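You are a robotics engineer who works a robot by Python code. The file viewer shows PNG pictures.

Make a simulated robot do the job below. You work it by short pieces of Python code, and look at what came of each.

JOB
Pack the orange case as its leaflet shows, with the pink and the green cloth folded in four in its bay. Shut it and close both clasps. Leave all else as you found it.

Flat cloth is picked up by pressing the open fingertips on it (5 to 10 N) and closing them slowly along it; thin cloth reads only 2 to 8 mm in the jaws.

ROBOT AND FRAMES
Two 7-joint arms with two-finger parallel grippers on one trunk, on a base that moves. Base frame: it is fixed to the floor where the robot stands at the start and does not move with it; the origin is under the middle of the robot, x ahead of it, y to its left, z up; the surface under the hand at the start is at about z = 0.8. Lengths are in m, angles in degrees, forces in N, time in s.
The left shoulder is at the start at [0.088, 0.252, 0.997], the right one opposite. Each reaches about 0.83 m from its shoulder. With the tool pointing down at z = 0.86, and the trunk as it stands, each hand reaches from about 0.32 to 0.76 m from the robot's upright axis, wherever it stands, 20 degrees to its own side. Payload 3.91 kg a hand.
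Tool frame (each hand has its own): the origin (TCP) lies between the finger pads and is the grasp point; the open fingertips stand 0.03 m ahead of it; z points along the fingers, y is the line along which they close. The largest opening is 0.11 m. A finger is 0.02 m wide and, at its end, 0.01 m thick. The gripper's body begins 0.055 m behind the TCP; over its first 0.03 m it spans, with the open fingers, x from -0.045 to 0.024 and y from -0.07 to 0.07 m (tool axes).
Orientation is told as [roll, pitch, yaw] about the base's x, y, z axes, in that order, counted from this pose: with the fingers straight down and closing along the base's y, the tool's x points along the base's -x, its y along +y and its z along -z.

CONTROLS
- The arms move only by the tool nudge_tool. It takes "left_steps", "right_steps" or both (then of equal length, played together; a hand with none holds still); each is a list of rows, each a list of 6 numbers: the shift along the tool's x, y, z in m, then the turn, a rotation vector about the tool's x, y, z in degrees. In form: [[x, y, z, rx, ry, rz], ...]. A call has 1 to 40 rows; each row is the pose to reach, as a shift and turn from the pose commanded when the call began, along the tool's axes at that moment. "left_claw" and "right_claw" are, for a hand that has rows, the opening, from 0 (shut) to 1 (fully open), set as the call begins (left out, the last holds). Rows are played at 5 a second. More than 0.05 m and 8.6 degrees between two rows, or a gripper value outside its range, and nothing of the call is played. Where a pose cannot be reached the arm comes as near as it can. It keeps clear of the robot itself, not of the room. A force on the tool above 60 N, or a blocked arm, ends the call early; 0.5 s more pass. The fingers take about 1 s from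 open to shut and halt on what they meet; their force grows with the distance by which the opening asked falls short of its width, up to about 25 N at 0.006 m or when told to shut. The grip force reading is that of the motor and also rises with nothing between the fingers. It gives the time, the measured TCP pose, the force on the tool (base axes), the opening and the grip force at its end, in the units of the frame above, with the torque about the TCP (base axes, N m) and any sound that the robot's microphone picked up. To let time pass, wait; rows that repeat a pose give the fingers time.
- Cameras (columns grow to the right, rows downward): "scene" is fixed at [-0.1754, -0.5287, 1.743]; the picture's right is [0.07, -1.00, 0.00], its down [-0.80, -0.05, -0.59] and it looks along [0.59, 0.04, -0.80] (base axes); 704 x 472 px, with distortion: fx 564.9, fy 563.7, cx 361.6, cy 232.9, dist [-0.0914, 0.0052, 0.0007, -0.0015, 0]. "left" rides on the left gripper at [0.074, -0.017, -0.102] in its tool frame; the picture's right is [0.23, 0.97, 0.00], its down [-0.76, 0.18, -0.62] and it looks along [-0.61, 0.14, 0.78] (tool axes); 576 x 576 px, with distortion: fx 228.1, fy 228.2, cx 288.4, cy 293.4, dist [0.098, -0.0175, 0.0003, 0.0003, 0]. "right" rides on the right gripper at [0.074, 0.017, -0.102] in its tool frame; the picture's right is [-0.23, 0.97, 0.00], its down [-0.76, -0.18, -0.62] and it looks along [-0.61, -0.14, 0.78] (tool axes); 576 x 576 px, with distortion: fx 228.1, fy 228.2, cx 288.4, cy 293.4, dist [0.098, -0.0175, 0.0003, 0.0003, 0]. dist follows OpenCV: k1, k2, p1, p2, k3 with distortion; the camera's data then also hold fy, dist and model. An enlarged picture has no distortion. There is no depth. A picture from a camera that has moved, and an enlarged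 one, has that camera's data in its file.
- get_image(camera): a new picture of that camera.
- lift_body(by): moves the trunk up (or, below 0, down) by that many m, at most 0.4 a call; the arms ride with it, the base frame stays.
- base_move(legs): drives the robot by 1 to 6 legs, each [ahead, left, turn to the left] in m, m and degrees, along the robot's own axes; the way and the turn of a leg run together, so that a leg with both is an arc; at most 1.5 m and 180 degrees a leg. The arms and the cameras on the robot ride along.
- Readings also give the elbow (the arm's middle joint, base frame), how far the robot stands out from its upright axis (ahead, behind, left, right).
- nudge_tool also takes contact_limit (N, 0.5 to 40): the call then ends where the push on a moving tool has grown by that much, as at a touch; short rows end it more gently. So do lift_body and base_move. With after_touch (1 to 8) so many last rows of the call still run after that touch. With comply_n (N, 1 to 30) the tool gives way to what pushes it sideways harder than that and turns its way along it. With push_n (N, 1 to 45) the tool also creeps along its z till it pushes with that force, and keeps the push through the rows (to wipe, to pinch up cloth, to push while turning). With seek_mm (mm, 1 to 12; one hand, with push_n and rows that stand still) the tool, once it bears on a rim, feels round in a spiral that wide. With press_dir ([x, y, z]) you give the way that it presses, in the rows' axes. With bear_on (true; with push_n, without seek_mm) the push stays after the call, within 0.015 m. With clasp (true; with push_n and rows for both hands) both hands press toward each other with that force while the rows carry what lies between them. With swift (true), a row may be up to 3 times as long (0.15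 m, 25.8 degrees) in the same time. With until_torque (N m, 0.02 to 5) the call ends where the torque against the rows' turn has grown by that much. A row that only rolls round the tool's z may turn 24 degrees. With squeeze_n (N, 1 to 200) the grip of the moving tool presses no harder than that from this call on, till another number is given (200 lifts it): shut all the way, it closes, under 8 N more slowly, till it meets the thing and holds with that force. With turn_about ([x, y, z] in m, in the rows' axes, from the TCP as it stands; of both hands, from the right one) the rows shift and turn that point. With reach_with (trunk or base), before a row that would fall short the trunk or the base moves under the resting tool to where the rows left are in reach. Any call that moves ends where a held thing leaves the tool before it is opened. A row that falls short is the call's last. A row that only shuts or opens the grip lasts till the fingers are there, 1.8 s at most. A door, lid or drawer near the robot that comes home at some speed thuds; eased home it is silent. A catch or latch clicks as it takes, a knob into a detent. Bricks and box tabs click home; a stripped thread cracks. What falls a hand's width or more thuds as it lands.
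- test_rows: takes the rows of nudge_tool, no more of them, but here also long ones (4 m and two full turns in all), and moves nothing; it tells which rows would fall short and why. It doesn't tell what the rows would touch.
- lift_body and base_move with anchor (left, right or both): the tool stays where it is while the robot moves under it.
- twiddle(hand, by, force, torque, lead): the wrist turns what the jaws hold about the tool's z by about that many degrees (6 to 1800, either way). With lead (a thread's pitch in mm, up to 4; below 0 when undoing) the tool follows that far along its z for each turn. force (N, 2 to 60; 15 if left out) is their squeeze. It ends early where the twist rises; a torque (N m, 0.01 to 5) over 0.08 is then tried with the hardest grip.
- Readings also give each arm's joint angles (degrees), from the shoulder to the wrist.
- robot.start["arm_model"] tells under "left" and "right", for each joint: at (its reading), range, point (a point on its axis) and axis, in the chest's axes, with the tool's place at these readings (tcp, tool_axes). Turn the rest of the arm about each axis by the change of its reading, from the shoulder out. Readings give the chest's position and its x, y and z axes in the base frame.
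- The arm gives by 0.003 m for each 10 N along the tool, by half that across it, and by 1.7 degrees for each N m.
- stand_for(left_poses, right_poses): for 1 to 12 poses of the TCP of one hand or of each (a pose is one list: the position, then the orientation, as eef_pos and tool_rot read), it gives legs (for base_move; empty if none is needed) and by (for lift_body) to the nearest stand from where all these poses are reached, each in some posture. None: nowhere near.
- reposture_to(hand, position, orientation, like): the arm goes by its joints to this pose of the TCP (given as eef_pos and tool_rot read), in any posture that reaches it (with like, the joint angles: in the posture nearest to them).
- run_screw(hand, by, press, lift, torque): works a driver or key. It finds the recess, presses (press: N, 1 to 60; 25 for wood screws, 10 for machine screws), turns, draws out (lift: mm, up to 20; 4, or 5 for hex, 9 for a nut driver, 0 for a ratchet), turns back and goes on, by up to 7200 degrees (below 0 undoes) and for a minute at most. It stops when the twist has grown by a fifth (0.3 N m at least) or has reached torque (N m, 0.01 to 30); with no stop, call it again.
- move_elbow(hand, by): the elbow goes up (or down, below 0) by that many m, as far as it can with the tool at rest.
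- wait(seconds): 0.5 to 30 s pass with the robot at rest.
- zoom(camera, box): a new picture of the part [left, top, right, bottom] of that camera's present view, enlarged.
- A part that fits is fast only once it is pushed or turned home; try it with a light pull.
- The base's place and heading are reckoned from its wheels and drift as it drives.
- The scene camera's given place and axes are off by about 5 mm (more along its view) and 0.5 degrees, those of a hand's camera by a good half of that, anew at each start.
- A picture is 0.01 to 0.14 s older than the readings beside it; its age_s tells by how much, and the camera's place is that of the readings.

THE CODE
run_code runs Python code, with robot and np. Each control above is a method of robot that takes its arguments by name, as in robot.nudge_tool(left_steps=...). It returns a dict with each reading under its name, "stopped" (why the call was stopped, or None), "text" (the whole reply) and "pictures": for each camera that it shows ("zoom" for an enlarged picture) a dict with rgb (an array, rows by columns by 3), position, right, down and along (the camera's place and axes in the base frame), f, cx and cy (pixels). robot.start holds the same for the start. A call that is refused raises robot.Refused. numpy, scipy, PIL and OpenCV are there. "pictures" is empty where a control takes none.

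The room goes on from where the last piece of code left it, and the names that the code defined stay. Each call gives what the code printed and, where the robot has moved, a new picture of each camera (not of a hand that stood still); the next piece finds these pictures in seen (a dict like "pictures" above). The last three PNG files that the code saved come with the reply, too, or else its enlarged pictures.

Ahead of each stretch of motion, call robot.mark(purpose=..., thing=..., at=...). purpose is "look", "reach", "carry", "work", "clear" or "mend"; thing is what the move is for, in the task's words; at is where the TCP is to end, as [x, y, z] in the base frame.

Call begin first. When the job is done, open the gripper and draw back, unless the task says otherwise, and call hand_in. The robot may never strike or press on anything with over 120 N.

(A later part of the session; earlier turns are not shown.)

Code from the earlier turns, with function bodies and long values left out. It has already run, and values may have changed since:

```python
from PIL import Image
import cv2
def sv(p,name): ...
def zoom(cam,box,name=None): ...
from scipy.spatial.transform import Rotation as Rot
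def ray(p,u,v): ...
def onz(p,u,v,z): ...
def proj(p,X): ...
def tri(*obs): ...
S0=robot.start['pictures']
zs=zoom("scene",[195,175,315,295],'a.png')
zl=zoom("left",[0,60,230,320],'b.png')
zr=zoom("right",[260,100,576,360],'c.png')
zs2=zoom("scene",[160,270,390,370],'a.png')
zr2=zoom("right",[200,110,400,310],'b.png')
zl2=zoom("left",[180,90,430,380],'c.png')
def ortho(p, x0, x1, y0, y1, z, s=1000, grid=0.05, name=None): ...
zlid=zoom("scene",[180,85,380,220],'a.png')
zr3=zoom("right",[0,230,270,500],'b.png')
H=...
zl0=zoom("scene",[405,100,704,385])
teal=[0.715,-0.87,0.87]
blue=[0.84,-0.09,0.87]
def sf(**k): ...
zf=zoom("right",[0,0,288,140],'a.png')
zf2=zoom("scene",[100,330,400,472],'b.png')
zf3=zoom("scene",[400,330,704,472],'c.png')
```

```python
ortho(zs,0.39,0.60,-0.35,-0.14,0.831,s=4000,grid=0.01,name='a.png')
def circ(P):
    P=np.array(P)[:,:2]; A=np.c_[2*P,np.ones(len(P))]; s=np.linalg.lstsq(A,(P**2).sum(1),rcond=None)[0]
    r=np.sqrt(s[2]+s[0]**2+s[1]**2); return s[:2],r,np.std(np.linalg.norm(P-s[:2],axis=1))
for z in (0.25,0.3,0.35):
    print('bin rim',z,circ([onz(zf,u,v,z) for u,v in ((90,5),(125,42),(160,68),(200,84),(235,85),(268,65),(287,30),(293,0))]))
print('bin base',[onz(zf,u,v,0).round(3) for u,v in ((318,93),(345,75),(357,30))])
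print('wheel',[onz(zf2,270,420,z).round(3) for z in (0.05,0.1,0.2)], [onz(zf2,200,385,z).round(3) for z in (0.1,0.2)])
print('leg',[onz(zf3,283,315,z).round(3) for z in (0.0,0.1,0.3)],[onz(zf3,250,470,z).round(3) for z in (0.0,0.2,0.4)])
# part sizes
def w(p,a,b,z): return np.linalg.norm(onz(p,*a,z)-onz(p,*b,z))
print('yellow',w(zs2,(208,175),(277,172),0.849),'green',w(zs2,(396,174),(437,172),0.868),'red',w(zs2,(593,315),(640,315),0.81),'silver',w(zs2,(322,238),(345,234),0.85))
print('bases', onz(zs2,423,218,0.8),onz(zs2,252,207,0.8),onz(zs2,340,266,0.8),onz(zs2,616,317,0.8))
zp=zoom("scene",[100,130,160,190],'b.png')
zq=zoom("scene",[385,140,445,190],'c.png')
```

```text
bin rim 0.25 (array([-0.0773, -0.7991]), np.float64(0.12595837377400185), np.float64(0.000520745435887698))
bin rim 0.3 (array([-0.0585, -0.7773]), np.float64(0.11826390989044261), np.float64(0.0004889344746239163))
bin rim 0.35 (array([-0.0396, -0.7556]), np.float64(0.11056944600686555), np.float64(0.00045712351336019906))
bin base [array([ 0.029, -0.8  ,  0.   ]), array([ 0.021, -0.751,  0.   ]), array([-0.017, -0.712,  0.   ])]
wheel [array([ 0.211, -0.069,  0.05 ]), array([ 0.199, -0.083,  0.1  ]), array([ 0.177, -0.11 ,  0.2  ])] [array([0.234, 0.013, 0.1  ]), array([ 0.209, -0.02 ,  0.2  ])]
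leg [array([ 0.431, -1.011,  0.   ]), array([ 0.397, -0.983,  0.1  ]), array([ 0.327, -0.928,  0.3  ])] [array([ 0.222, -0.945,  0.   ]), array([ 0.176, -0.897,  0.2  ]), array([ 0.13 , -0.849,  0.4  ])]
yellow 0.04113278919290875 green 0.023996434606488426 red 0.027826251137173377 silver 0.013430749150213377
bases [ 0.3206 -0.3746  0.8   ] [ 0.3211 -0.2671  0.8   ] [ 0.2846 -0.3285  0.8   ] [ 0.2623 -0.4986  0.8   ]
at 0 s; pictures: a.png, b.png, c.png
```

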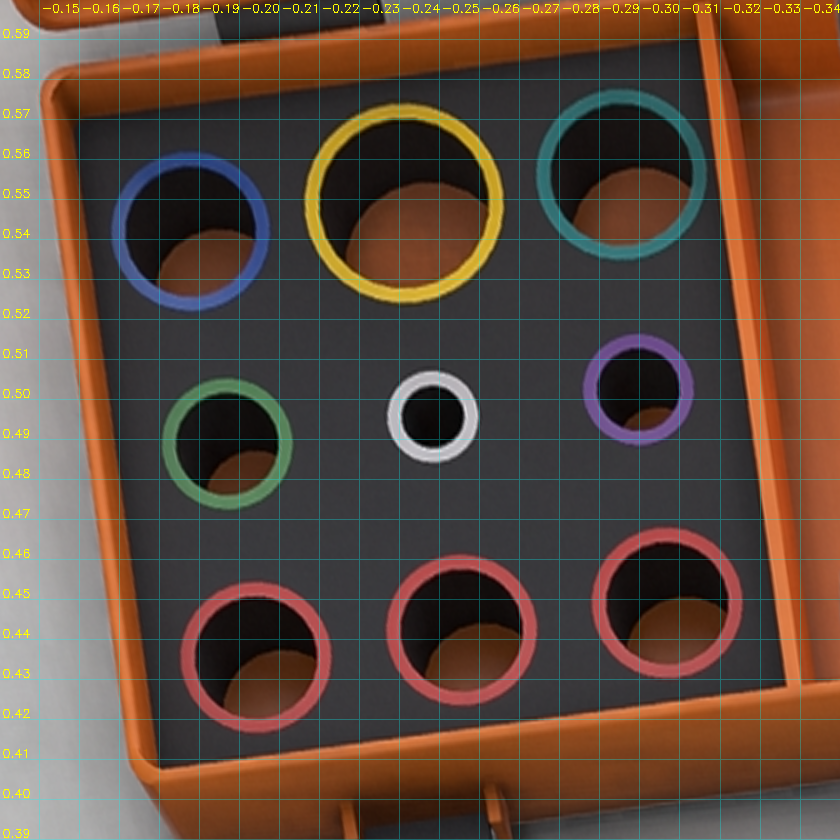

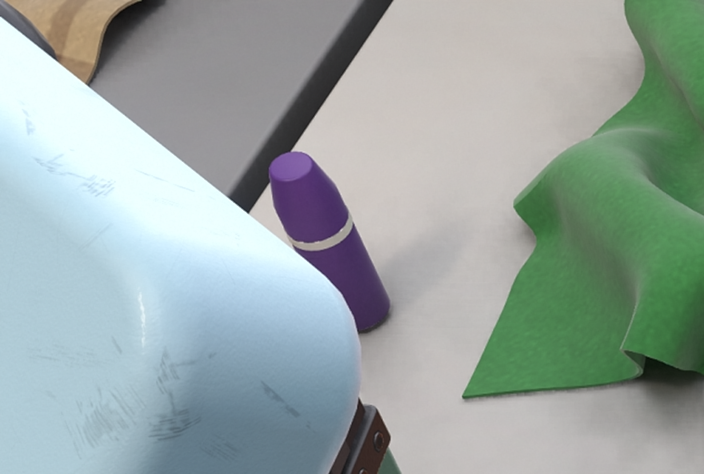

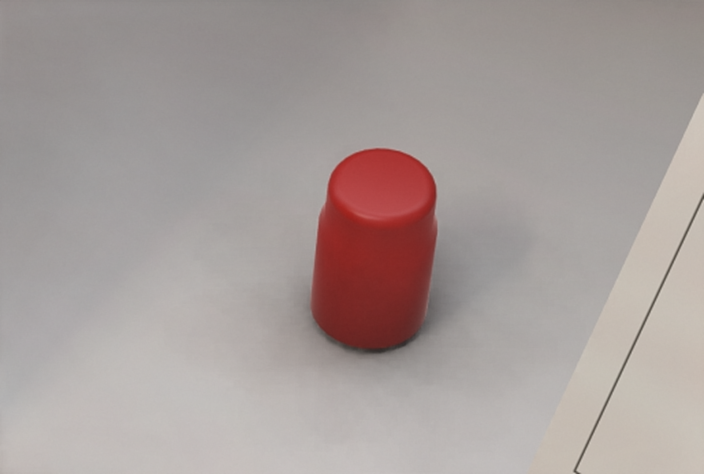

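```python
from scipy.spatial.transform import Slerp
from scipy.optimize import least_squares
from scipy.ndimage import map_coordinates, gaussian_filter1d
R0=np.diag([-1.,1,-1])
def Rm(rpy): return Rot.from_euler('xyz',rpy,degrees=True).as_matrix()@R0
def rpy_of(R): return Rot.from_matrix(R@R0.T).as_euler('xyz',degrees=True)
ST=dict(robot.start); PICS=dict(S0); LOG=[]
def upd(r):
    for k,v in r.items():
        if k not in('pictures','text'): ST[k]=v
    for k,v in r.get('pictures',{}).items(): PICS[k]=v
    LOG.append({k:v for k,v in r.items() if k!='pictures'})
    return r
def pose(h): return np.array(ST[h+'_eef_pos'],float), Rm(ST[h+'_tool_rot'])
def show(r=None,hs=('left','right')):
    if r is not None and r.get('stopped'): print('STOPPED:',r['stopped'])
    for h in hs:
        print(h,ST[h+'_eef_pos'],ST[h+'_tool_rot'],'F',ST[h+'_ft_force'],'w',ST[h+'_gripper_width'],'g',ST[h+'_grip_force'],'elb',ST[h+'_elbow'],'q',ST[h+'_joint angles'])
    if r is not None:
        for l in r['text'].split('\n'):
            if any(s in l.lower() for s in('sound','short','click','thud','heard','left the','note')): print('>>',l)
def dense(p0,Ra,wps,blend=0.03):
    P=[np.array(p0,float)]+[np.array(w[0],float) for w in wps]
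    Rs=[Ra]
    for w in wps: Rs.append(Rs[-1] if len(w)<2 or w[1] is None else (Rm(w[1]) if np.ndim(w[1])==1 else np.array(w[1])))
    # key points with corner rounding (quadratic), rotation slerped per segment
    ts=[];pts=[]
    n=len(P)-1
    L=[np.linalg.norm(P[i+1]-P[i]) for i in range(n)]
    bl=blend if np.ndim(blend) else [blend]*(n+1)
    def lin(t):
        i=min(int(t),n-1); return P[i]+(P[i+1]-P[i])*(t-i)
    T=np.linspace(0,n,200*n+1); pts=np.array([lin(t) for t in T])
    for i in range(1,n):
        if L[i-1]<1e-5 or L[i]<1e-5: continue
        b=bl[i-1] if np.ndim(blend) else blend
        a0=min(b/L[i-1],0.5); a1=min(b/L[i],0.5)
        if a0<=0: continue
        A=lin(i-a0);B=lin(i+a1)
        for j,t in enumerate(T):
            if i-a0<t<i+a1:
                s=0.5*(t-(i-a0))/a0 if t<=i else 0.5+0.5*(t-i)/a1
                pts[j]=(1-s)**2*A+2*s*(1-s)*P[i]+s*s*B
    rots=Slerp(np.arange(n+1),Rot.from_matrix(np.array(Rs)))(T)
    return T,pts,rots
def cost(pts,rots,v,wv):
    dp=np.linalg.norm(np.diff(pts,axis=0),axis=1)/v
    dr=np.degrees((rots[:-1].inv()*rots[1:]).magnitude())/wv
    return np.maximum(dp,dr)
def prof(C,nmin=1,ease=2):
    # row fractions with eased ends
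    n=max(nmin,1)
    while True:
        w=np.minimum(1,np.minimum((np.arange(n)+1)/(ease+1.),(n-np.arange(n))/(ease+1.)))
        if w.sum()>=C: break
        n+=1
    return np.cumsum(w)/w.sum()
def torows(h,pts,rots):
    p0,Ra=pose(h)
    return [list(map(float,np.r_[Ra.T@(p-p0),np.degrees(Rot.from_matrix(Ra.T@R).as_rotvec())])) for p,R in zip(pts,rots)]
def plan(paths,v=0.04,wv=7.5,blend=0.03,nmin=1,ease=2,sync=False):
    D={h:dense(*pose(h),w,blend) for h,w in paths.items()}
    c={h:cost(D[h][1],D[h][2],v,wv) for h in D}
    if sync:
        cm=np.max([c[h] for h in c],axis=0); c={h:cm for h in c}
    fr=prof(max(x.sum() for x in c.values()),nmin,ease)
    out={}
    for h,(T,pts,rots) in D.items():
        s=np.r_[0,np.cumsum(c[h]+1e-9)]; s/=s[-1]
        t=np.clip(np.interp(fr,s,T),0,T[-1])
        P=np.stack([np.interp(t,T,pts[:,k]) for k in range(3)],1)
        out[h+'_steps']=torows(h,P,Slerp(T,rots)(t).as_matrix())
    return out
def test(left=None,right=None,**k):
    rows=plan({h:w for h,w in(('left',left),('right',right)) if w},**k)
    r=robot.test_rows(**rows); print(len(list(rows.values())[0]),'rows:',r['text']); return r
def go(left=None,right=None,lc=None,rc=None,v=0.04,wv=7.5,blend=0.03,nmin=1,ease=2,sync=False,hold=0,pre=0,quiet=False,**kw):
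    rows=plan({h:w for h,w in(('left',left),('right',right)) if w},v,wv,blend,nmin,ease,sync)
    for k in rows: rows[k]=[[0.]*6]*pre+rows[k]+[rows[k][-1]]*hold
    if lc is not None: kw['left_claw']=float(np.clip(lc/0.11,0,1))
    if rc is not None: kw['right_claw']=float(np.clip(rc/0.11,0,1))
    r=upd(robot.nudge_tool(**rows,**kw))
    if not quiet: show(r,[k[:-6] for k in rows])
    return r
def grip(h,w,n=1,**kw):
    r=upd(robot.nudge_tool(**{h+'_steps':[[0.]*6]*n,h+'_claw':float(np.clip(w/0.11,0,1))},**kw)); show(r,[h]); return r
def mark(p,t,at): robot.mark(purpose=p,thing=t,at=[float(x) for x in at])
def zoomat(cam,X,half=60,name=None):
    p=robot.get_image(camera=cam)['pictures'][cam]; PICS[cam]=p
    u,v=proj(p,X)[0]; Hh,W=p['rgb'].shape[:2]; hv=half*Hh/W
    u=np.clip(u,half,W-half); v=np.clip(v,hv,Hh-hv)
    return zoom(cam,[int(u-half),int(v-hv),int(u+half),int(v+hv)],name)
def samp(p,X):
    uv=proj(p,X); im=np.asarray(p['rgb'],float)
    return np.stack([map_coordinates(im[...,k],[uv[:,1],uv[:,0]],order=1,cval=np.nan) for k in range(3)],-1)
def fitcirc(p,c,r,tol=0.004,angs=None,fixr=False,it=3,feat=None,sign=0):
    c=np.array(c,float); angs=np.radians(np.arange(0,360,5) if angs is None else np.array(angs))
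    for k in range(it):
        t=tol if k==0 else max(tol/2**k,0.001)
        rr=np.linspace(r-t,r+t,61)
        D=np.stack([np.cos(angs),np.sin(angs),0*angs],1)
        I=samp(p,(c+D[:,None]*rr[None,:,None]).reshape(-1,3)).reshape(len(angs),-1,3)
        ok=~np.isnan(I).any((1,2)); I=np.nan_to_num(I)
        sg=max(1,0.00025/(rr[1]-rr[0]))
        if feat is None: g=np.linalg.norm(gaussian_filter1d(I,sg,axis=1,order=1,mode='nearest'),axis=2)
        else:
            g=gaussian_filter1d(feat(I),sg,axis=1,order=1,mode='nearest'); g=np.abs(g) if sign==0 else g*sign
        P=(c+D*rr[g.argmax(1)][:,None])[ok]
        f=lambda x:np.linalg.norm(P[:,:2]-x[:2],axis=1)-(r if fixr else x[2])
        s=least_squares(f,[c[0],c[1],r],loss='cauchy',f_scale=0.0002)
        c[:2]=s.x[:2]
        if not fixr: r=s.x[2]
    return c,r,float(np.mean(np.abs(f(s.x))<0.0004))
def draw(p,circs=(),pts=(),name=None,lines=()):
    im=np.ascontiguousarray(np.asarray(p['rgb']).astype(np.uint8)).copy()
    a=np.radians(np.arange(0,360,6))
    for c,r in circs:
        for u,v in proj(p,np.array(c)+r*np.stack([np.cos(a),np.sin(a),0*a],1)):
            if 0<=u<2000 and 0<=v<2000: cv2.circle(im,(int(round(u)),int(round(v))),1,(0,255,255),-1)
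    for X in pts:
        u,v=proj(p,X)[0]; cv2.drawMarker(im,(int(round(u)),int(round(v))),(255,255,0),cv2.MARKER_CROSS,10,1)
    for A,B in lines:
        uv=proj(p,np.linspace(A,B,20)); cv2.polylines(im,[uv.round().astype(np.int32)],False,(0,255,255),1)
    if name: Image.fromarray(im).save(name)
    return im
RO={'blue':0.0197,'yellow':0.0247,'teal':0.0212,'green':0.0162,'silver':0.0113,'purple':0.0138,'red1':0.0188,'red2':0.0188,'red3':0.0188}
HS={}
for k,(u,v) in H.items():
    c,r,q=fitcirc(zs,onz(zs,u,v,0.831),RO[k],0.0015,feat=lambda I:I.max(-1),sign=-1); HS[k]=c; RO[k]=r
    print(k,c,round(r,4),q)
test(right=[([0.312,-0.35,0.945],[0,-4,4]),([0.318,-0.269,0.912],[0,-8,7])])
test(right=[([0.318,-0.269,0.865],[0,-8,7]),([0.318,-0.269,0.94],None),([0.549,-0.241,0.92],None),([0.549,-0.241,0.865],None)])
```

```text
blue [ 0.5422 -0.1876  0.831 ] 0.0198 1.0
yellow [ 0.5492 -0.241   0.831 ] 0.0248 1.0
teal [ 0.5564 -0.2954  0.831 ] 0.0213 1.0
green [ 0.489  -0.1968  0.831 ] 0.0163 1.0
silver [ 0.4958 -0.2482  0.831 ] 0.0114 1.0
purple [ 0.5026 -0.2996  0.831 ] 0.0138 1.0
red1 [ 0.4356 -0.204   0.831 ] 0.0188 1.0
red2 [ 0.4425 -0.2554  0.831 ] 0.0188 1.0
red3 [ 0.4493 -0.3068  0.831 ] 0.0188 1.0
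7 rows: right hand would fall short: row 5, 6, 7 (row 5: joint 4 at its end (1 is at the shoulder); short by 0.021 m and 1.0 degrees; the last pose is in reach with the trunk moved by -0.1 m; with reach_with the robot looks for a place from which the rows are in reach)
16 rows: right hand would fall short: row 5, 6, 7, 8 (row 5: joint 4 at its end (1 is at the shoulder); short by 0.037 m and 2.0 degrees; another posture of the arm reaches the last pose; with reach_with the robot looks for a place from which the rows are in reach)
at 0 s; pictures: scene
```

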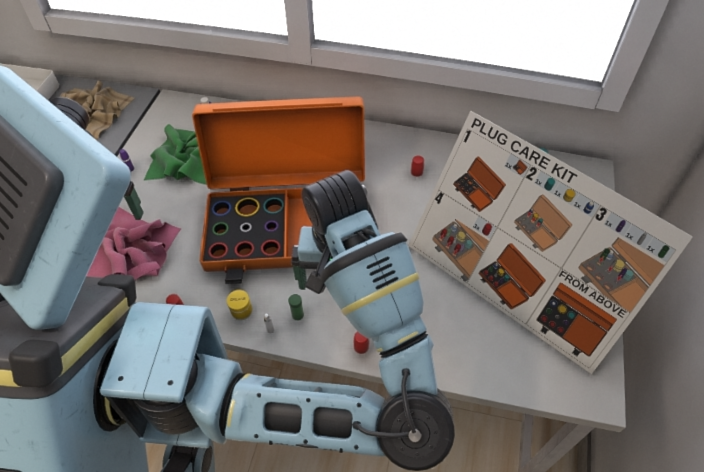

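```python
AM=robot.start['arm_model']
def chest(): return np.array(ST['chest position'],float), np.array(ST['chest axes'],float).T
def rotv(a,t):
    K=np.array([[0,-a[2],a[1]],[a[2],0,-a[0]],[-a[1],a[0],0]]); return np.eye(3)+np.sin(t)*K+(1-np.cos(t))*K@K
def fk(h,q,ch=None):
    m=AM[h]; cp,cR=ch or chest()
    R=cR.copy(); t=cp.copy(); pts=[];axs=[]
    for i in range(7):
        a=np.array(m['axis'][i]); a=a/np.linalg.norm(a); p=np.array(m['point'][i])
        pts.append(R@p+t); axs.append(R@a)
        Ri=rotv(a,np.radians(q[i]-m['at'][i])); t=t+R@(p-Ri@p); R=R@Ri
    TA=Rot.from_matrix(np.array(m['tool_axes']).T).as_matrix()
    return R@np.array(m['tcp'])+t, R@TA, np.array(pts), np.array(axs)
for h in('left','right'):
    p,R,pts,ax=fk(h,ST[h+'_joint angles']); print(p,rpy_of(R)); print(pts)
def ik(h,p,R,q0,ch=None,it=60):
    rg=np.array(AM[h]['range']); q=np.array(q0,float)
    for k in range(it):
        P,Rr,pts,ax=fk(h,q,ch)
        e=np.r_[p-P,0.3*Rot.from_matrix(R@Rr.T).as_rotvec()]
        if np.linalg.norm(e)<2e-4: break
        J=np.r_[np.cross(ax,P-pts).T,0.3*ax.T]
        free=np.ones(7,bool)
        for _ in range(3):
            Jf=J*free; dq=np.degrees(Jf.T@np.linalg.solve(Jf@Jf.T+1e-4*np.eye(6),e))
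            bad=((q<=rg[:,0]+1e-6)&(dq<0))|((q>=rg[:,1]-1e-6)&(dq>0))
            if not bad.any(): break
            free&=~bad
        dq*=min(1,15/max(np.abs(dq).max(),1e-9)); q=np.clip(q+dq,rg[:,0],rg[:,1])
    return q,np.linalg.norm(e),pts
for pit in (0,3,6):
    test(right=[([0.315,-0.35,0.945],[0,pit,4]),([0.318,-0.269,0.912],[0,pit,7]),([0.318,-0.269,0.865],None)])
for P in ([teal+[0,-10,-20],[0.556,-0.295,0.87,0,-10,7]],):
    print(sf(right_poses=P,left_poses=[blue+[0,-15,0],[0.542,-0.188,0.87,0,-10,7]]))
print(sf(right_poses=[[0.80,-0.5,0.87,0,0,0]])); print(sf(right_poses=[[0.85,-0.5,0.87,0,0,0]])); print(sf(right_poses=[[0.95,-0.5,0.87,0,0,0]]));print(sf(right_poses=[[1.1,-0.5,0.87,0,0,0]]))
```

```text
[ 0.4306 -0.0195  0.9652] [ 0.133  -0.301  -0.1843]
[[ 0.0883  0.1818  0.9972]
 [ 0.0883  0.2518  0.9972]
 [ 0.1817  0.27    1.0274]
 [ 0.4036  0.2832  1.1033]
 [ 0.4312  0.187   1.1265]
 [ 0.4296 -0.0199  1.1551]
 [ 0.4299 -0.0198  1.1001]]
[ 0.3032 -0.4602  0.9648] [-0.1023  0.3776  0.2686]
[[ 0.0883 -0.1822  0.9972]
 [ 0.0883 -0.2522  0.9972]
 [ 0.0717 -0.3507  0.9983]
 [ 0.058  -0.5844  1.0168]
 [ 0.1444 -0.5622  1.0677]
 [ 0.3044 -0.4599  1.1548]
 [ 0.3041 -0.46    1.0998]]
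9 rows: right hand would fall short: row 7, 8, 9 (row 7: joint 4 at its end (1 is at the shoulder); short by 0.023 m and 1.0 degrees; the last pose is in reach with the trunk moved by -0.1 m; with reach_with the robot looks for a place from which the rows are in reach)
9 rows: right hand would fall short: row 8, 9 (row 8: joint 4 at its end (1 is at the shoulder); short by 0.018 m and 0.0 degrees; the last pose is in reach with the trunk moved by -0.1 m; with reach_with the robot looks for a place from which the rows are in reach)
9 rows: every row is in reach
legs: [[0.225, -0.3, 0.0]]
by: 0.2
legs: [[0.15, -0.225, 0.0], [0.0, 0.0, 15.0]]
by: 0.1
legs: [[0.15, -0.225, 0.0], [0.0, 0.0, 15.0]]
by: 0.1
legs: None
by: None
legs: None
by: None
at 0 s; pictures: scene
```

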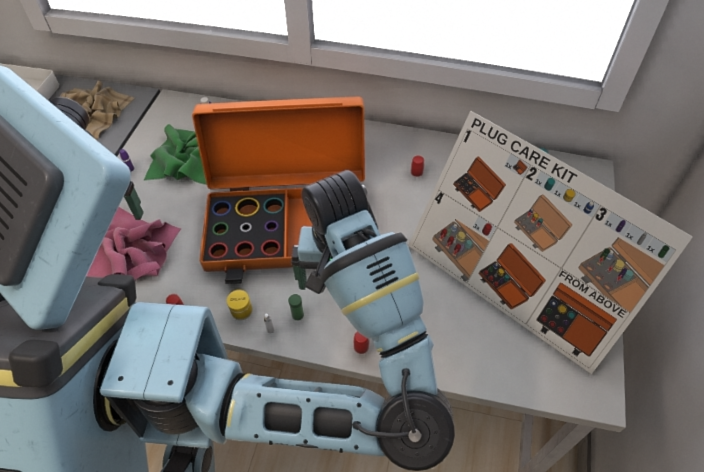

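```python
mark('reach','yellow tin',[0.3035,-0.46,0.965])
r=upd(robot.lift_body(by=0.2,anchor='right')); print(r['text'])
```

```text
clock: 3.7
left_eef_pos: [0.4307, -0.0192, 1.1645]
left_tool_rot: [0.1, -0.2, -0.3]
left_ft_force: [-0.4, 0.4, 0.0]
left_wrist_torque: [-0.05, -0.07, -0.01]
left_gripper_width: 0.11
left_grip_force: 0.0
left_joint angles: [119.4, 8.0, -74.9, 89.7, -80.3, 106.4, -95.9]
left_elbow: [0.3721, 0.2702, 1.2628]
right_eef_pos: [0.3034, -0.46, 0.9641]
right_tool_rot: [0.1, 0.3, 0.4]
right_ft_force: [0.2, -0.3, -0.1]
right_wrist_torque: [0.05, 0.03, 0.0]
right_gripper_width: 0.11
right_grip_force: 0.0
right_joint angles: [-65.6, 81.5, 76.8, 127.8, 84.4, -84.0, 29.3]
right_elbow: [0.0249, -0.5848, 1.19]
trunk travel left (down, up): [-0.456, 0.058]
robot x, y, heading: [0.0008, -0.0034, 0.1]
stands out: [0.48, 0.28, 0.34, 0.65]
chest position: [0.0255, 0.0, 1.2057]
chest axes: [[0.9416, 0.0, -0.3368], [0.0, 1.0, 0.0], [0.3368, 0.0, 0.9416]]
at 4 s; pictures: scene, left
```

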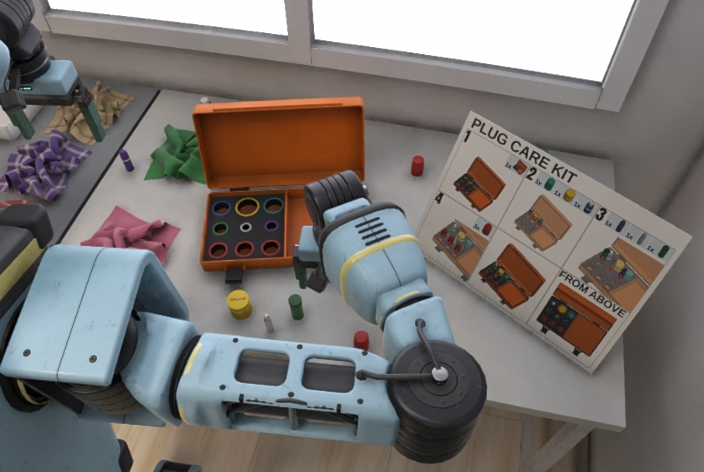

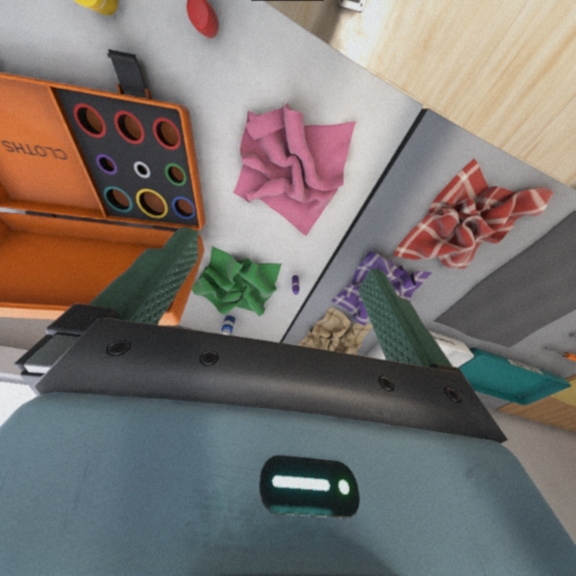

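```python
PICS.update(seen)
L1=PICS['left']
za=zoom('left',[180,235,310,365],'a.png')
zb=zoom('left',[0,0,240,240],'b.png')
zc=zoom('left',[220,90,370,240],'c.png')
test(right=[([0.312,-0.35,0.945],[0,-4,4]),([0.318,-0.269,0.912],[0,-8,7]),([0.318,-0.269,0.865],None),([0.318,-0.269,0.94],None),([0.549,-0.241,0.92],None),([0.549,-0.241,0.865],None)])
```

```text
16 rows: every row is in reach
at 4 s; pictures: scene, a.png, b.png, c.png
```

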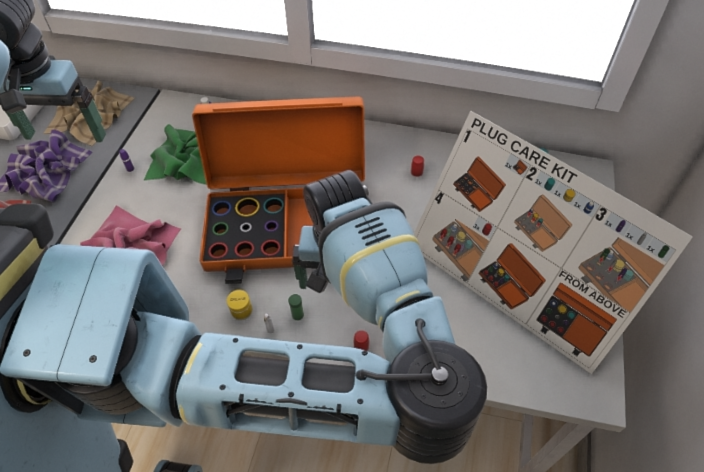

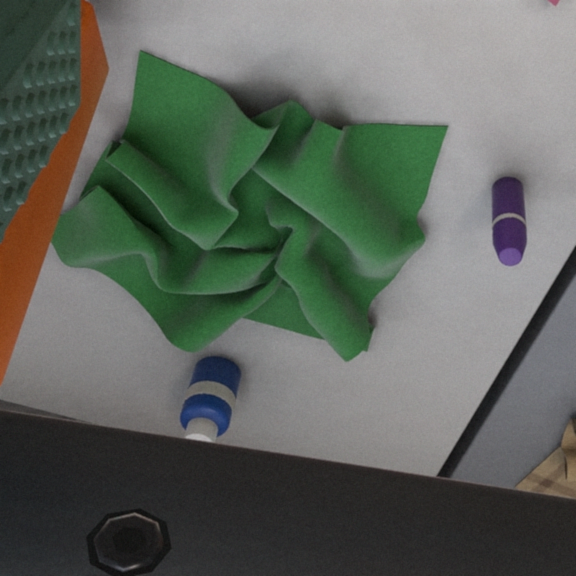

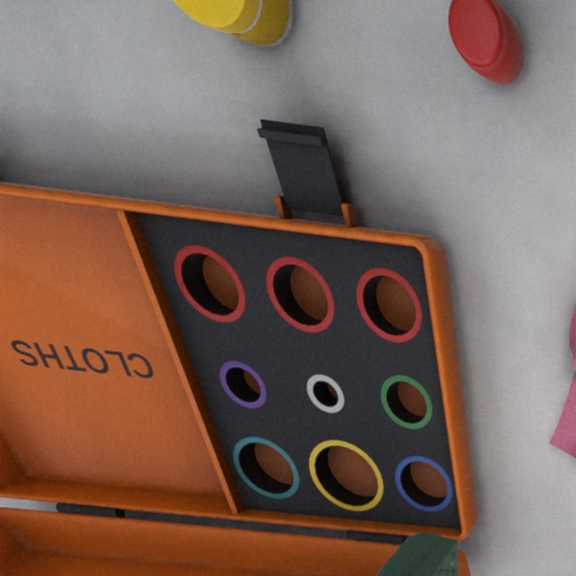

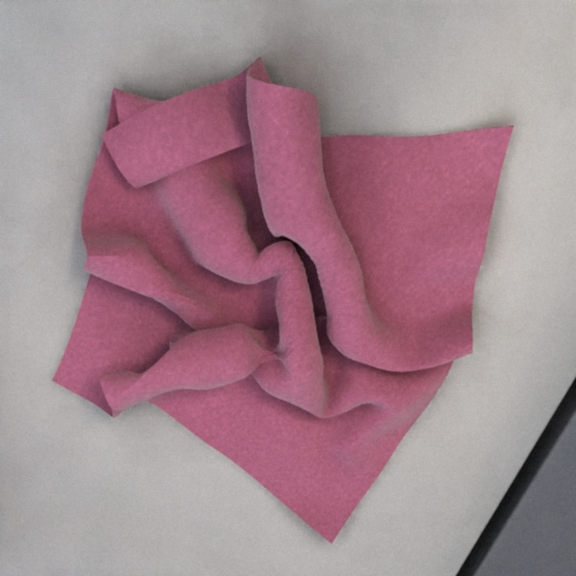

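```python
print('blue top',tri((zlid,90,51),(za,200,441)),'base',onz(za,218,373,0.8))
print('purple top',tri((zp,290,166),(za,510,256)),'base',onz(za,507,187,0.8),onz(zp,366,311,0.8))
print('red top',tri((zs2,43,172),(zb,474,28)),'base',onz(zb,499,52,0.8))
print('far red',onz(zq,370,311,0.8),onz(zq,382,184,0.849))
print('table pts',tri((zc,513,126),(zl2,486,90)),tri((zc,332,543),(zl2,311,405)))
mark('reach','yellow tin',[0.318,-0.269,0.865])
r=go(right=[([0.312,-0.35,0.945],[0,-4,4]),([0.314,-0.269,0.908],[0,-8,7])],rc=0.064,blend=0.05)
```

```text
blue top (array([ 0.8327, -0.0907,  0.8733]), [0.0002, 0.0002]) base [ 0.8518 -0.0933  0.8   ]
purple top (array([0.6559, 0.0508, 0.8749]), [0.0023, 0.0023]) base [0.669  0.0532 0.8   ] [0.6668 0.0588 0.8   ]
red top (array([ 0.3117, -0.1505,  0.8471]), [0.0004, 0.0004]) base [ 0.3128 -0.1507  0.8   ]
far red [ 0.6968 -0.5959  0.8   ] [ 0.6916 -0.5949  0.849 ]
table pts (array([0.3585, 0.0715, 0.812 ]), [0.0002, 0.0002]) (array([0.5535, 0.0484, 0.8128]), [0.0002, 0.0002])
right [0.3143, -0.2687, 0.908] [-0.4, -8.0, 7.1] F [-0.1, 0.0, 0.2] w 0.0645 g 0.0 elb [0.2169, -0.5351, 1.2388] q [-50.2, 118.4, 41.6, 142.2, 62.1, -62.5, 77.9]
at 6 s; pictures: scene, right
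```

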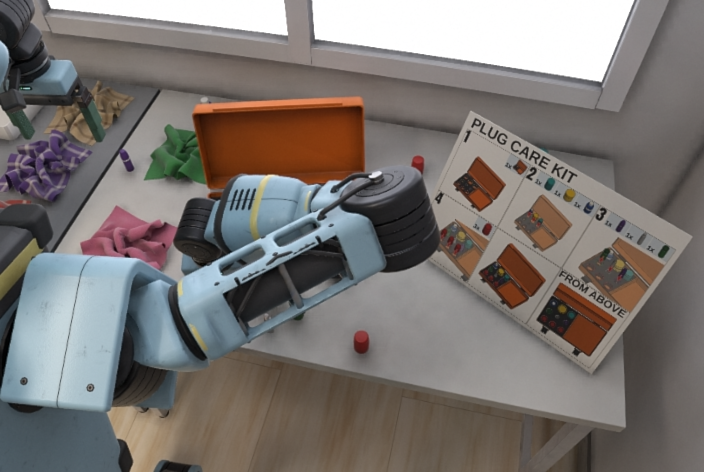

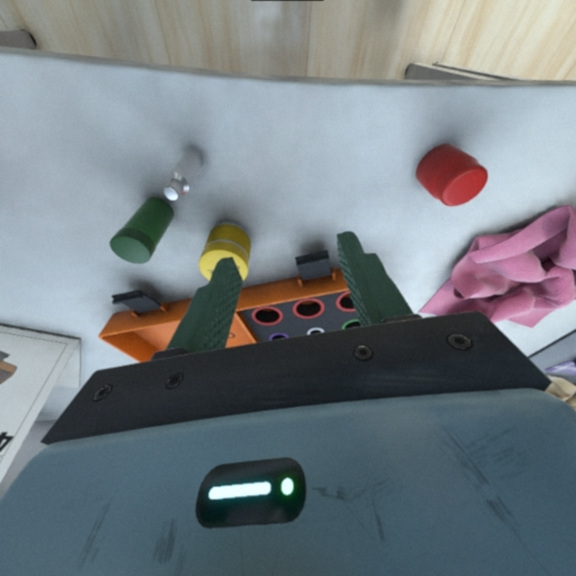

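```python
PICS.update(seen)
p=PICS['right']; print({k:v for k,v in p.items() if k!='rgb'})
print(r['text'])
print(proj(p,[[0.318,-0.269,0.849],[0.313,-0.379,0.868],[0.3117,-0.1505,0.849]]))
z1=zoom('right',[100,120,380,400],'a.png'); print({k:v for k,v in z1.items() if k!='rgb'})
p2=robot.get_image(camera='right')['pictures']['right']; sv(p2,'b.png'); print({k:v for k,v in p2.items() if k!='rgb'})
print(onz(p,224,266,0.849),onz(p,130,248,0.868),onz(p,466,186,0.849))
```

```text
{'position': array([ 0.2261, -0.2621,  0.9997]), 'right': array([0.1037, 0.9943, 0.0264]), 'down': array([ 0.6835, -0.0905,  0.7243]), 'along': array([ 0.7225, -0.057 , -0.689 ]), 'f': 228.1, 'cx': 288.4, 'cy': 293.4, 'fy': 228.2, 'dist': array([ 0.098 , -0.0175,  0.0003,  0.0003,  0.    ]), 'model': 'radial', 'age_s': 0.048}
clock: 5.7
left_eef_pos: [0.4302, -0.0193, 1.1648]
left_tool_rot: [0.1, -0.3, -0.3]
left_ft_force: [-0.1, -0.1, -0.1]
left_wrist_torque: [0.02, -0.01, -0.01]
left_gripper_width: 0.11
left_grip_force: 0.1
left_joint angles: [119.4, 8.0, -74.9, 89.7, -80.3, 106.4, -95.9]
left_elbow: [0.372, 0.269, 1.264]
right_eef_pos: [0.3143, -0.2687, 0.908]
right_tool_rot: [-0.4, -8.0, 7.1]
right_ft_force: [-0.1, 0.0, 0.2]
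right_wrist_torque: [0.02, -0.02, 0.0]
right_gripper_width: 0.0645
right_grip_force: 0.0
right_joint angles: [-50.2, 118.4, 41.6, 142.2, 62.1, -62.5, 77.9]
right_elbow: [0.2169, -0.5351, 1.2388]
right joints allow a turn about the tool's z of: [100.0, -270.0]
trunk travel left (down, up): [-0.456, 0.058]
robot x, y, heading: [0.0008, -0.0034, 0.1]
stands out: [0.48, 0.28, 0.34, 0.61]
chest position: [0.0252, 0.0001, 1.2062]
chest axes: [[0.942, -0.0001, -0.3356], [0.0, 1.0, -0.0001], [0.3356, 0.0001, 0.942]]
[[286.6429 231.8501]
 [123.8179 255.6245]
 [464.0059 201.3633]]
{'position': array([ 0.2261, -0.2621,  0.9997]), 'right': array([0.1037, 0.9943, 0.0264]), 'down': array([ 0.6835, -0.0905,  0.7243]), 'along': array([ 0.7225, -0.057 , -0.689 ]), 'f': 487.8, 'cx': 382.7, 'cy': 353.3, 'age_s': 0.048}
{'position': array([ 0.2261, -0.2621,  0.9997]), 'right': array([0.1037, 0.9943, 0.0264]), 'down': array([ 0.6835, -0.0905,  0.7243]), 'along': array([ 0.7225, -0.057 , -0.689 ]), 'f': 228.1, 'cx': 288.4, 'cy': 293.4, 'fy': 228.2, 'dist': array([ 0.098 , -0.0175,  0.0003,  0.0003,  0.    ]), 'model': 'radial', 'age_s': 0.048}
[ 0.344  -0.3246  0.849 ] [ 0.3076 -0.3715  0.868 ] [ 0.3015 -0.1539  0.849 ]
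at 6 s; pictures: a.png, b.png
```

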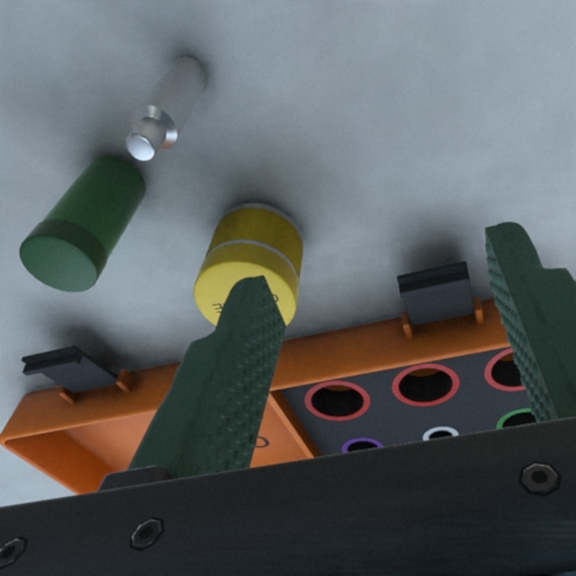

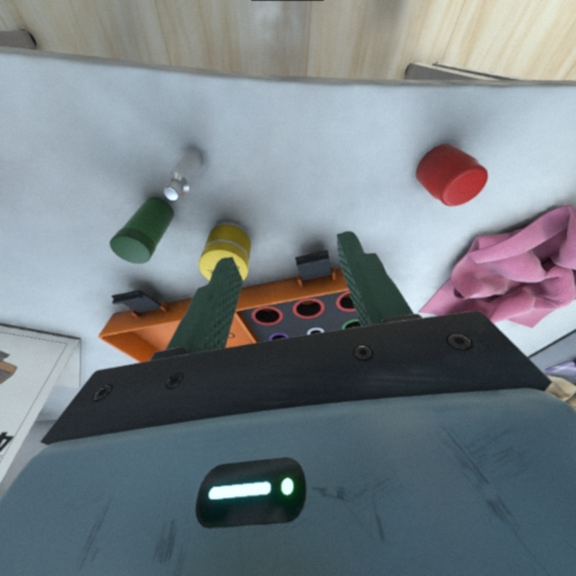

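```python
print('green top',tri((z1,58,262),(zr,238,235)), tri((z1,58,262),(zr,238,235),(zs2,417,173)))
print('silver top',tri((z1,141,147),(zr,361,122)))
print('red3',tri((z1,337,400),(zs,415,286.5)),'red2',tri((z1,425,385),(zs,311.5,291.5)),tri((z1,425,385),(zr,415,368)))
for z in (0.82,0.825,0.83):
    for k,uv in (('red3',(337,400)),('red2',(425,385))):
        print(z,k,fitcirc(z1,onz(z1,*uv,z),0.0188,0.002,feat=lambda I:I[...,0],sign=-1))
z2=zoom('right',[180,205,275,300],'a.png')
for z in (0.79,0.795,0.80):
    print('base',z,circ([onz(z1,u,v,z) for u,v in ((224,214),(238,205),(256,203),(275,208),(291,220),(301,236))]))
```

```text
green top (array([ 0.3136, -0.3784,  0.8603]), [0.0004, 0.0004]) (array([ 0.3144, -0.378 ,  0.8616]), [0.0018, 0.0011, 0.0029])
silver top (array([ 0.2792, -0.3326,  0.8606]), [0.0004, 0.0004])
red3 (array([ 0.4536, -0.3066,  0.8204]), [0.0026, 0.0026]) red2 (array([ 0.4501, -0.2536,  0.8169]), [0.0023, 0.0023]) (array([ 0.4389, -0.2556,  0.8249]), [0.0005, 0.0005])
0.82 red3 (array([ 0.4521, -0.3082,  0.82  ]), np.float64(0.01929677250420587), 0.9166666666666666)
0.82 red2 (array([ 0.4446, -0.2555,  0.82  ]), np.float64(0.019299787992913733), 0.9305555555555556)
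0.825 red3 (array([ 0.4458, -0.3069,  0.825 ]), np.float64(0.01875866037817827), 0.9305555555555556)
0.825 red2 (array([ 0.4385, -0.2557,  0.825 ]), np.float64(0.018760480144664075), 0.9305555555555556)
0.83 red3 (array([ 0.4395, -0.3056,  0.83  ]), np.float64(0.018222837333695306), 0.9444444444444444)
0.83 red2 (array([ 0.4325, -0.2559,  0.83  ]), np.float64(0.01822175383259282), 0.9444444444444444)
base 0.79 (array([ 0.3573, -0.3319]), np.float64(0.02092960239574232), np.float64(0.00010035867340824348))
base 0.795 (array([ 0.3542, -0.3302]), np.float64(0.02043056561949195), np.float64(9.796576274043258e-05))
base 0.8 (array([ 0.351 , -0.3286]), np.float64(0.019931528843245686), np.float64(9.557285207260967e-05))
at 6 s; pictures: a.png
```

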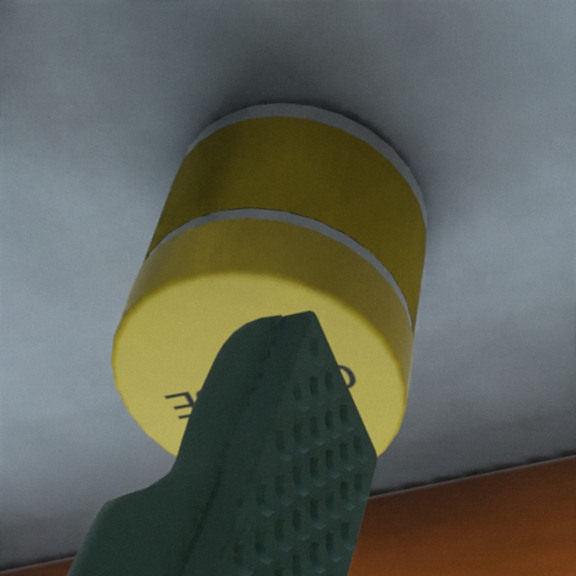

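```python
def totool(p,P,R):
    q=dict(p); q['position']=R.T@(np.array(p['position'])-P)
    for k in('right','down','along'): q[k]=R.T@np.array(p[k])
    return q
P0=np.array(robot.start['right_eef_pos']);Rr0=Rm(robot.start['right_tool_rot']); P1,R1=pose('right')
z3=zoom('right',[310,215,390,295],'a.png')
def ony(p,u,v,y):
    o,d=ray(p,u,v); return o+d*(y-o[1])/d[1]
def onzt(p,u,v,z=0.03): return onz(p,u,v,z)
for nm,pp,uv in (('w110 -',totool(zr3,P0,Rr0),[(399,75),(427,126)]),('w110 +',totool(zr2,P0,Rr0),[(510,322),(510,408)]),('w64 -',totool(z2,P1,R1),[(313,311),(377,457)]),('w64 +',totool(z1,P1,R1),[(486,228),(487,267)])):
    print(nm,pp['position'],[onzt(pp,*x) for x in uv])
PL0=np.array(robot.start['left_eef_pos']);RL0=Rm(robot.start['left_tool_rot'])
for nm,pp,uv in (('L -',totool(zl2,PL0,RL0),[(71,269),(72,324)]),('L +',totool(zl2,PL0,RL0),[(426,347),(401,392)])):
    print(nm,pp['position'],[onzt(pp,*x) for x in uv])
```

```text
w110 - [ 0.0732  0.0173 -0.1029] [array([ 0.0083, -0.0589,  0.03  ]), array([-0.0114, -0.0589,  0.03  ])]
w110 + [ 0.0732  0.0173 -0.1029] [array([0.0088, 0.0561, 0.03  ]), array([-0.0117,  0.0562,  0.03  ])]
w64 - [ 0.0731  0.0167 -0.103 ] [array([ 0.0083, -0.0359,  0.03  ]), array([-0.0114, -0.0359,  0.03  ])]
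w64 + [ 0.0731  0.0167 -0.103 ] [array([0.0082, 0.0325, 0.03  ]), array([-0.0046,  0.0316,  0.03  ])]
L - [ 0.0732 -0.0172 -0.1021] [array([ 0.0055, -0.0569,  0.03  ]), array([-0.0133, -0.0567,  0.03  ])]
L + [ 0.0732 -0.0172 -0.1021] [array([0.0042, 0.0563, 0.03  ]), array([-0.0151,  0.056 ,  0.03  ])]
at 6 s; pictures: a.png
```

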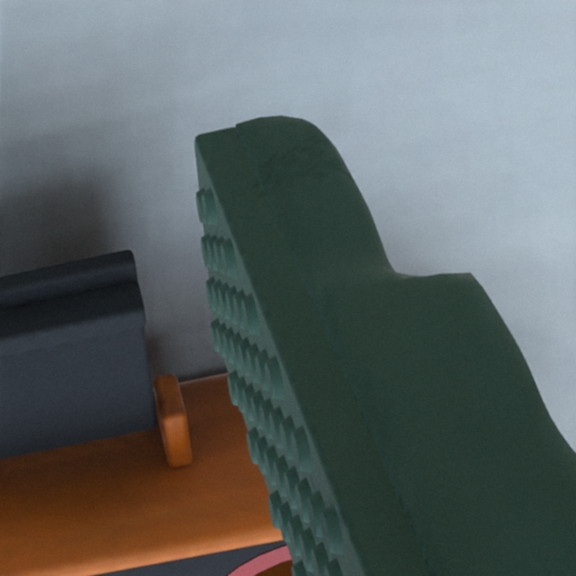

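```python
COR={'right':np.array([-0.0005,0.001,0.0035]),'left':np.array([0.0039,0.0004,0.0012])}
def fix(p,h,R=None):
    q=dict(p); R=pose(h)[1] if R is None else R
    q['position']=np.array(p['position'])+R@COR[h]; return q
def hz(h,X,half=50,name=None): return fix(zoomat(h,X,half,name),h)
z2f=fix(z2,'right')
for z in (0.7915,0.7935,0.7965):
    print(z,fitcirc(z2f,[0.352,-0.329,z],0.0203,0.003,angs=np.arange(105,215,3)))
for z in (0.832,0.836,0.84):
    c=onz(z2f,260,380,z); print(z,fitcirc(z2f,c,0.0205,0.003,angs=np.r_[np.arange(60,90,3),np.arange(230,330,3)]))
c0,r0,_=fitcirc(z2f,[0.352,-0.329,0.7935],0.0203,0.003,angs=np.arange(105,215,3))
draw(z2f,[(c0,r0),([c0[0],c0[1],0.836],r0)],name='a.png');
```

```text
0.7915 (array([ 0.3554, -0.329 ,  0.7915]), np.float64(0.02074270965608035), 0.972972972972973)
0.7935 (array([ 0.3536, -0.3282,  0.7935]), np.float64(0.020003185313873767), 0.8108108108108109)
0.7965 (array([ 0.3521, -0.3272,  0.7965]), np.float64(0.02005854871332943), 0.8918918918918919)
0.832 (array([ 0.3586, -0.3304,  0.832 ]), np.float64(0.021730451549205016), 0.8636363636363636)
0.836 (array([ 0.3554, -0.3287,  0.836 ]), np.float64(0.021201316260774438), 0.8636363636363636)
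0.84 (array([ 0.3522, -0.3271,  0.84  ]), np.float64(0.02067483597062405), 0.8636363636363636)
at 6 s; pictures: a.png
```

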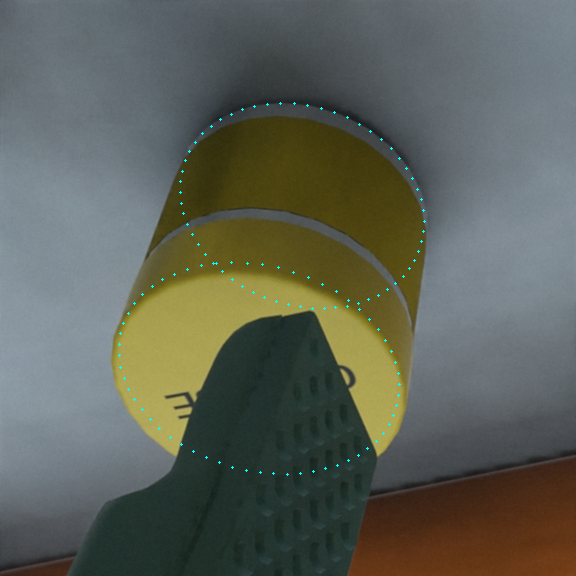

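```python
def gpos(c,ztip,rpy,d=0.0075):
    # TCP such that the point d up from the fingertips lies on the axis c, fingertips' middle at ztip
    z=Rm(rpy)[:,2]; tip=np.array([c[0],c[1],ztip])+np.r_[z[:2]*d,0]
    return tip-0.03*z
oY=[0,-8,7]
g=gpos([0.3535,-0.328],0.8245,oY)
mark('reach','yellow tin',g)
r=go(right=[(g+[0,0,0.045],oY),(g,oY)],blend=0.02,v=0.03)
z2=hz('right',[0.3535,-0.328,0.825],60,'a.png')
```

```text
right [0.3505, -0.3285, 0.8541] [0.2, -8.0, 7.0] F [0.1, -0.2, 0.3] w 0.0645 g 0.1 elb [0.1999, -0.5459, 1.227] q [-51.4, 115.1, 33.4, 128.8, 60.9, -51.0, 64.7]
at 7 s; pictures: scene, right, a.png
```

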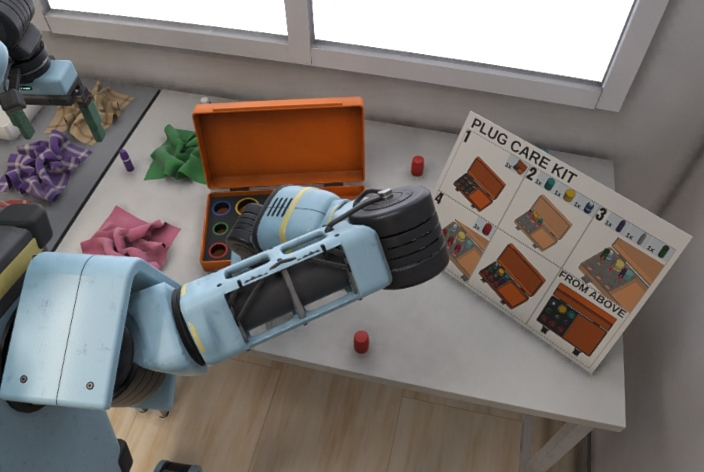

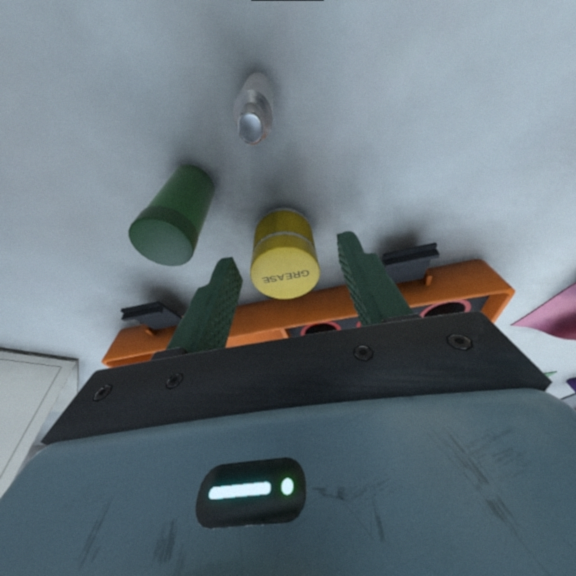

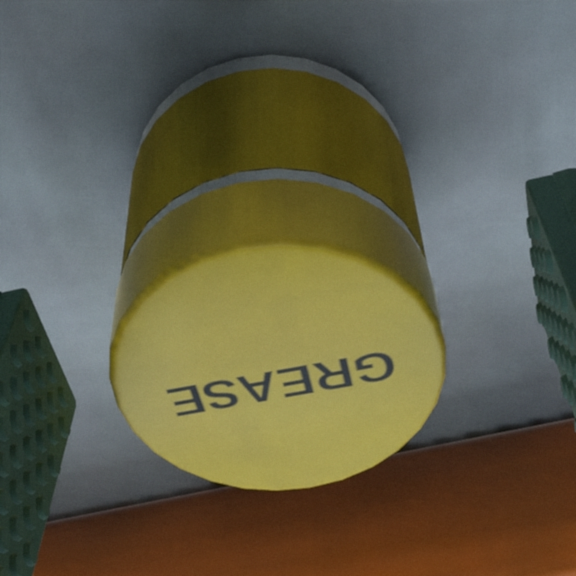

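```python
for z in (0.7915,0.7935,0.7965):
    print(z,fitcirc(z2,[0.3535,-0.328,z],0.0203,0.002,angs=np.arange(125,240,3)))
for z in (0.836,0.839,0.842):
    c=onz(z2,278,362,z); print(z,fitcirc(z2,c,0.0205,0.003,angs=np.arange(-85,85,3)))
r=grip('right',0.0)
z4=hz('right',[0.3535,-0.328,0.825],60,'a.png')
for z in (0.7935,):
    print(z,fitcirc(z4,[0.3535,-0.328,z],0.0203,0.002,angs=np.arange(125,240,3)))
for z in (0.839,):
    c=onz(z4,278,362,z); print(z,fitcirc(z4,c,0.0205,0.003,angs=np.arange(-60,60,3)))
```

```text
0.7915 (array([ 0.3561, -0.3292,  0.7915]), np.float64(0.02011043611656792), 0.7948717948717948)
0.7935 (array([ 0.355 , -0.3292,  0.7935]), np.float64(0.019948879891032206), 0.8717948717948718)
0.7965 (array([ 0.3531, -0.329 ,  0.7965]), np.float64(0.019515220738441325), 0.8717948717948718)
0.836 (array([ 0.3578, -0.3297,  0.836 ]), np.float64(0.02153709090099903), 1.0)
0.839 (array([ 0.3551, -0.3294,  0.839 ]), np.float64(0.020931829415658645), 1.0)
0.842 (array([ 0.3525, -0.3292,  0.842 ]), np.float64(0.020318422383511905), 1.0)
right [0.3504, -0.3285, 0.8542] [0.2, -8.1, 7.0] F [0.1, -0.1, 0.4] w 0.0395 g 25.4 elb [0.1999, -0.5459, 1.227] q [-51.4, 115.1, 33.5, 128.9, 60.9, -51.0, 64.7]
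0.7935 (array([ 0.3556, -0.3285,  0.7935]), np.float64(0.02067866514573379), 0.8717948717948718)
0.839 (array([ 0.3551, -0.3285,  0.839 ]), np.float64(0.020908959217517616), 1.0)
at 9 s; pictures: scene, right, a.png
```

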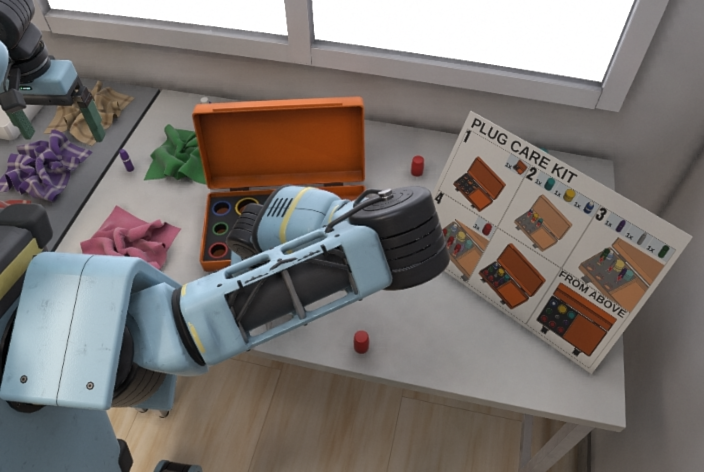

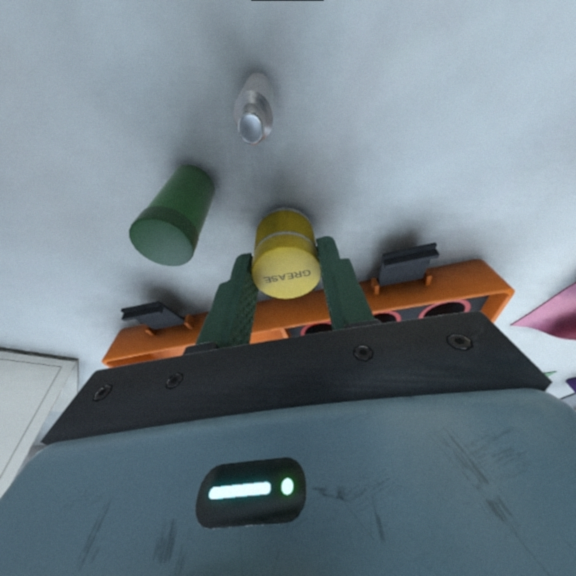

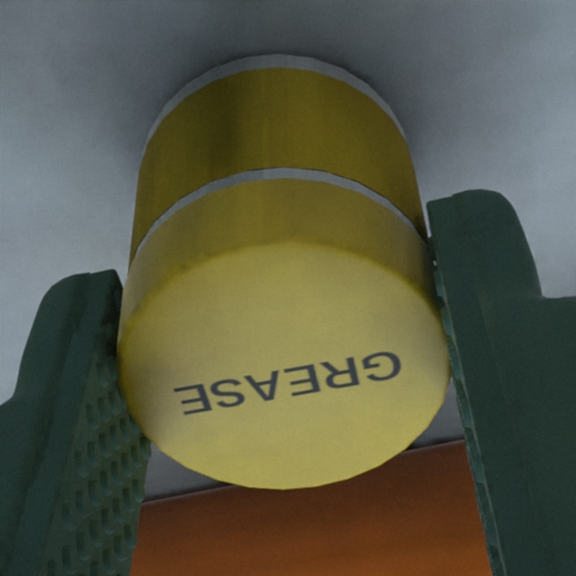

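```python
def hold(h,base):
    P,R=pose(h); return dict(h=h,b=R.T@(np.array(base)-P),a=R.T@np.array([0,0,1.]))
def hbase(HD):
    P,R=pose(HD['h']); return P+R@HD['b']
def tcpfor(HD,base,rpy): return np.array(base)-Rm(rpy)@HD['b']
HD=hold('right',[0.3551,-0.3286,0.7935])
hole=np.array([0.5467,-0.2403,0.8215])
t=tcpfor(HD,hole+[0,0,0.014],oY); P,_=pose('right')
mark('carry','yellow tin',tcpfor(HD,hole-[0,0,0.025],oY))
r=go(right=[(P+[0,0,0.07],oY),(t+[-0.01,-0.005,0.025],oY),(t,oY)],blend=0.03)
z5=hz('right',hole+[0,0,0.015],60,'a.png')
```

```text
right [0.543, -0.2407, 0.8958] [-0.1, -7.9, 7.0] F [0.0, -0.2, -0.4] w 0.0395 g 25.0 elb [0.327, -0.423, 1.248] q [-57.0, 145.3, 48.6, 92.2, 94.7, -51.1, 47.0]
at 11 s; pictures: scene, right, a.png
```

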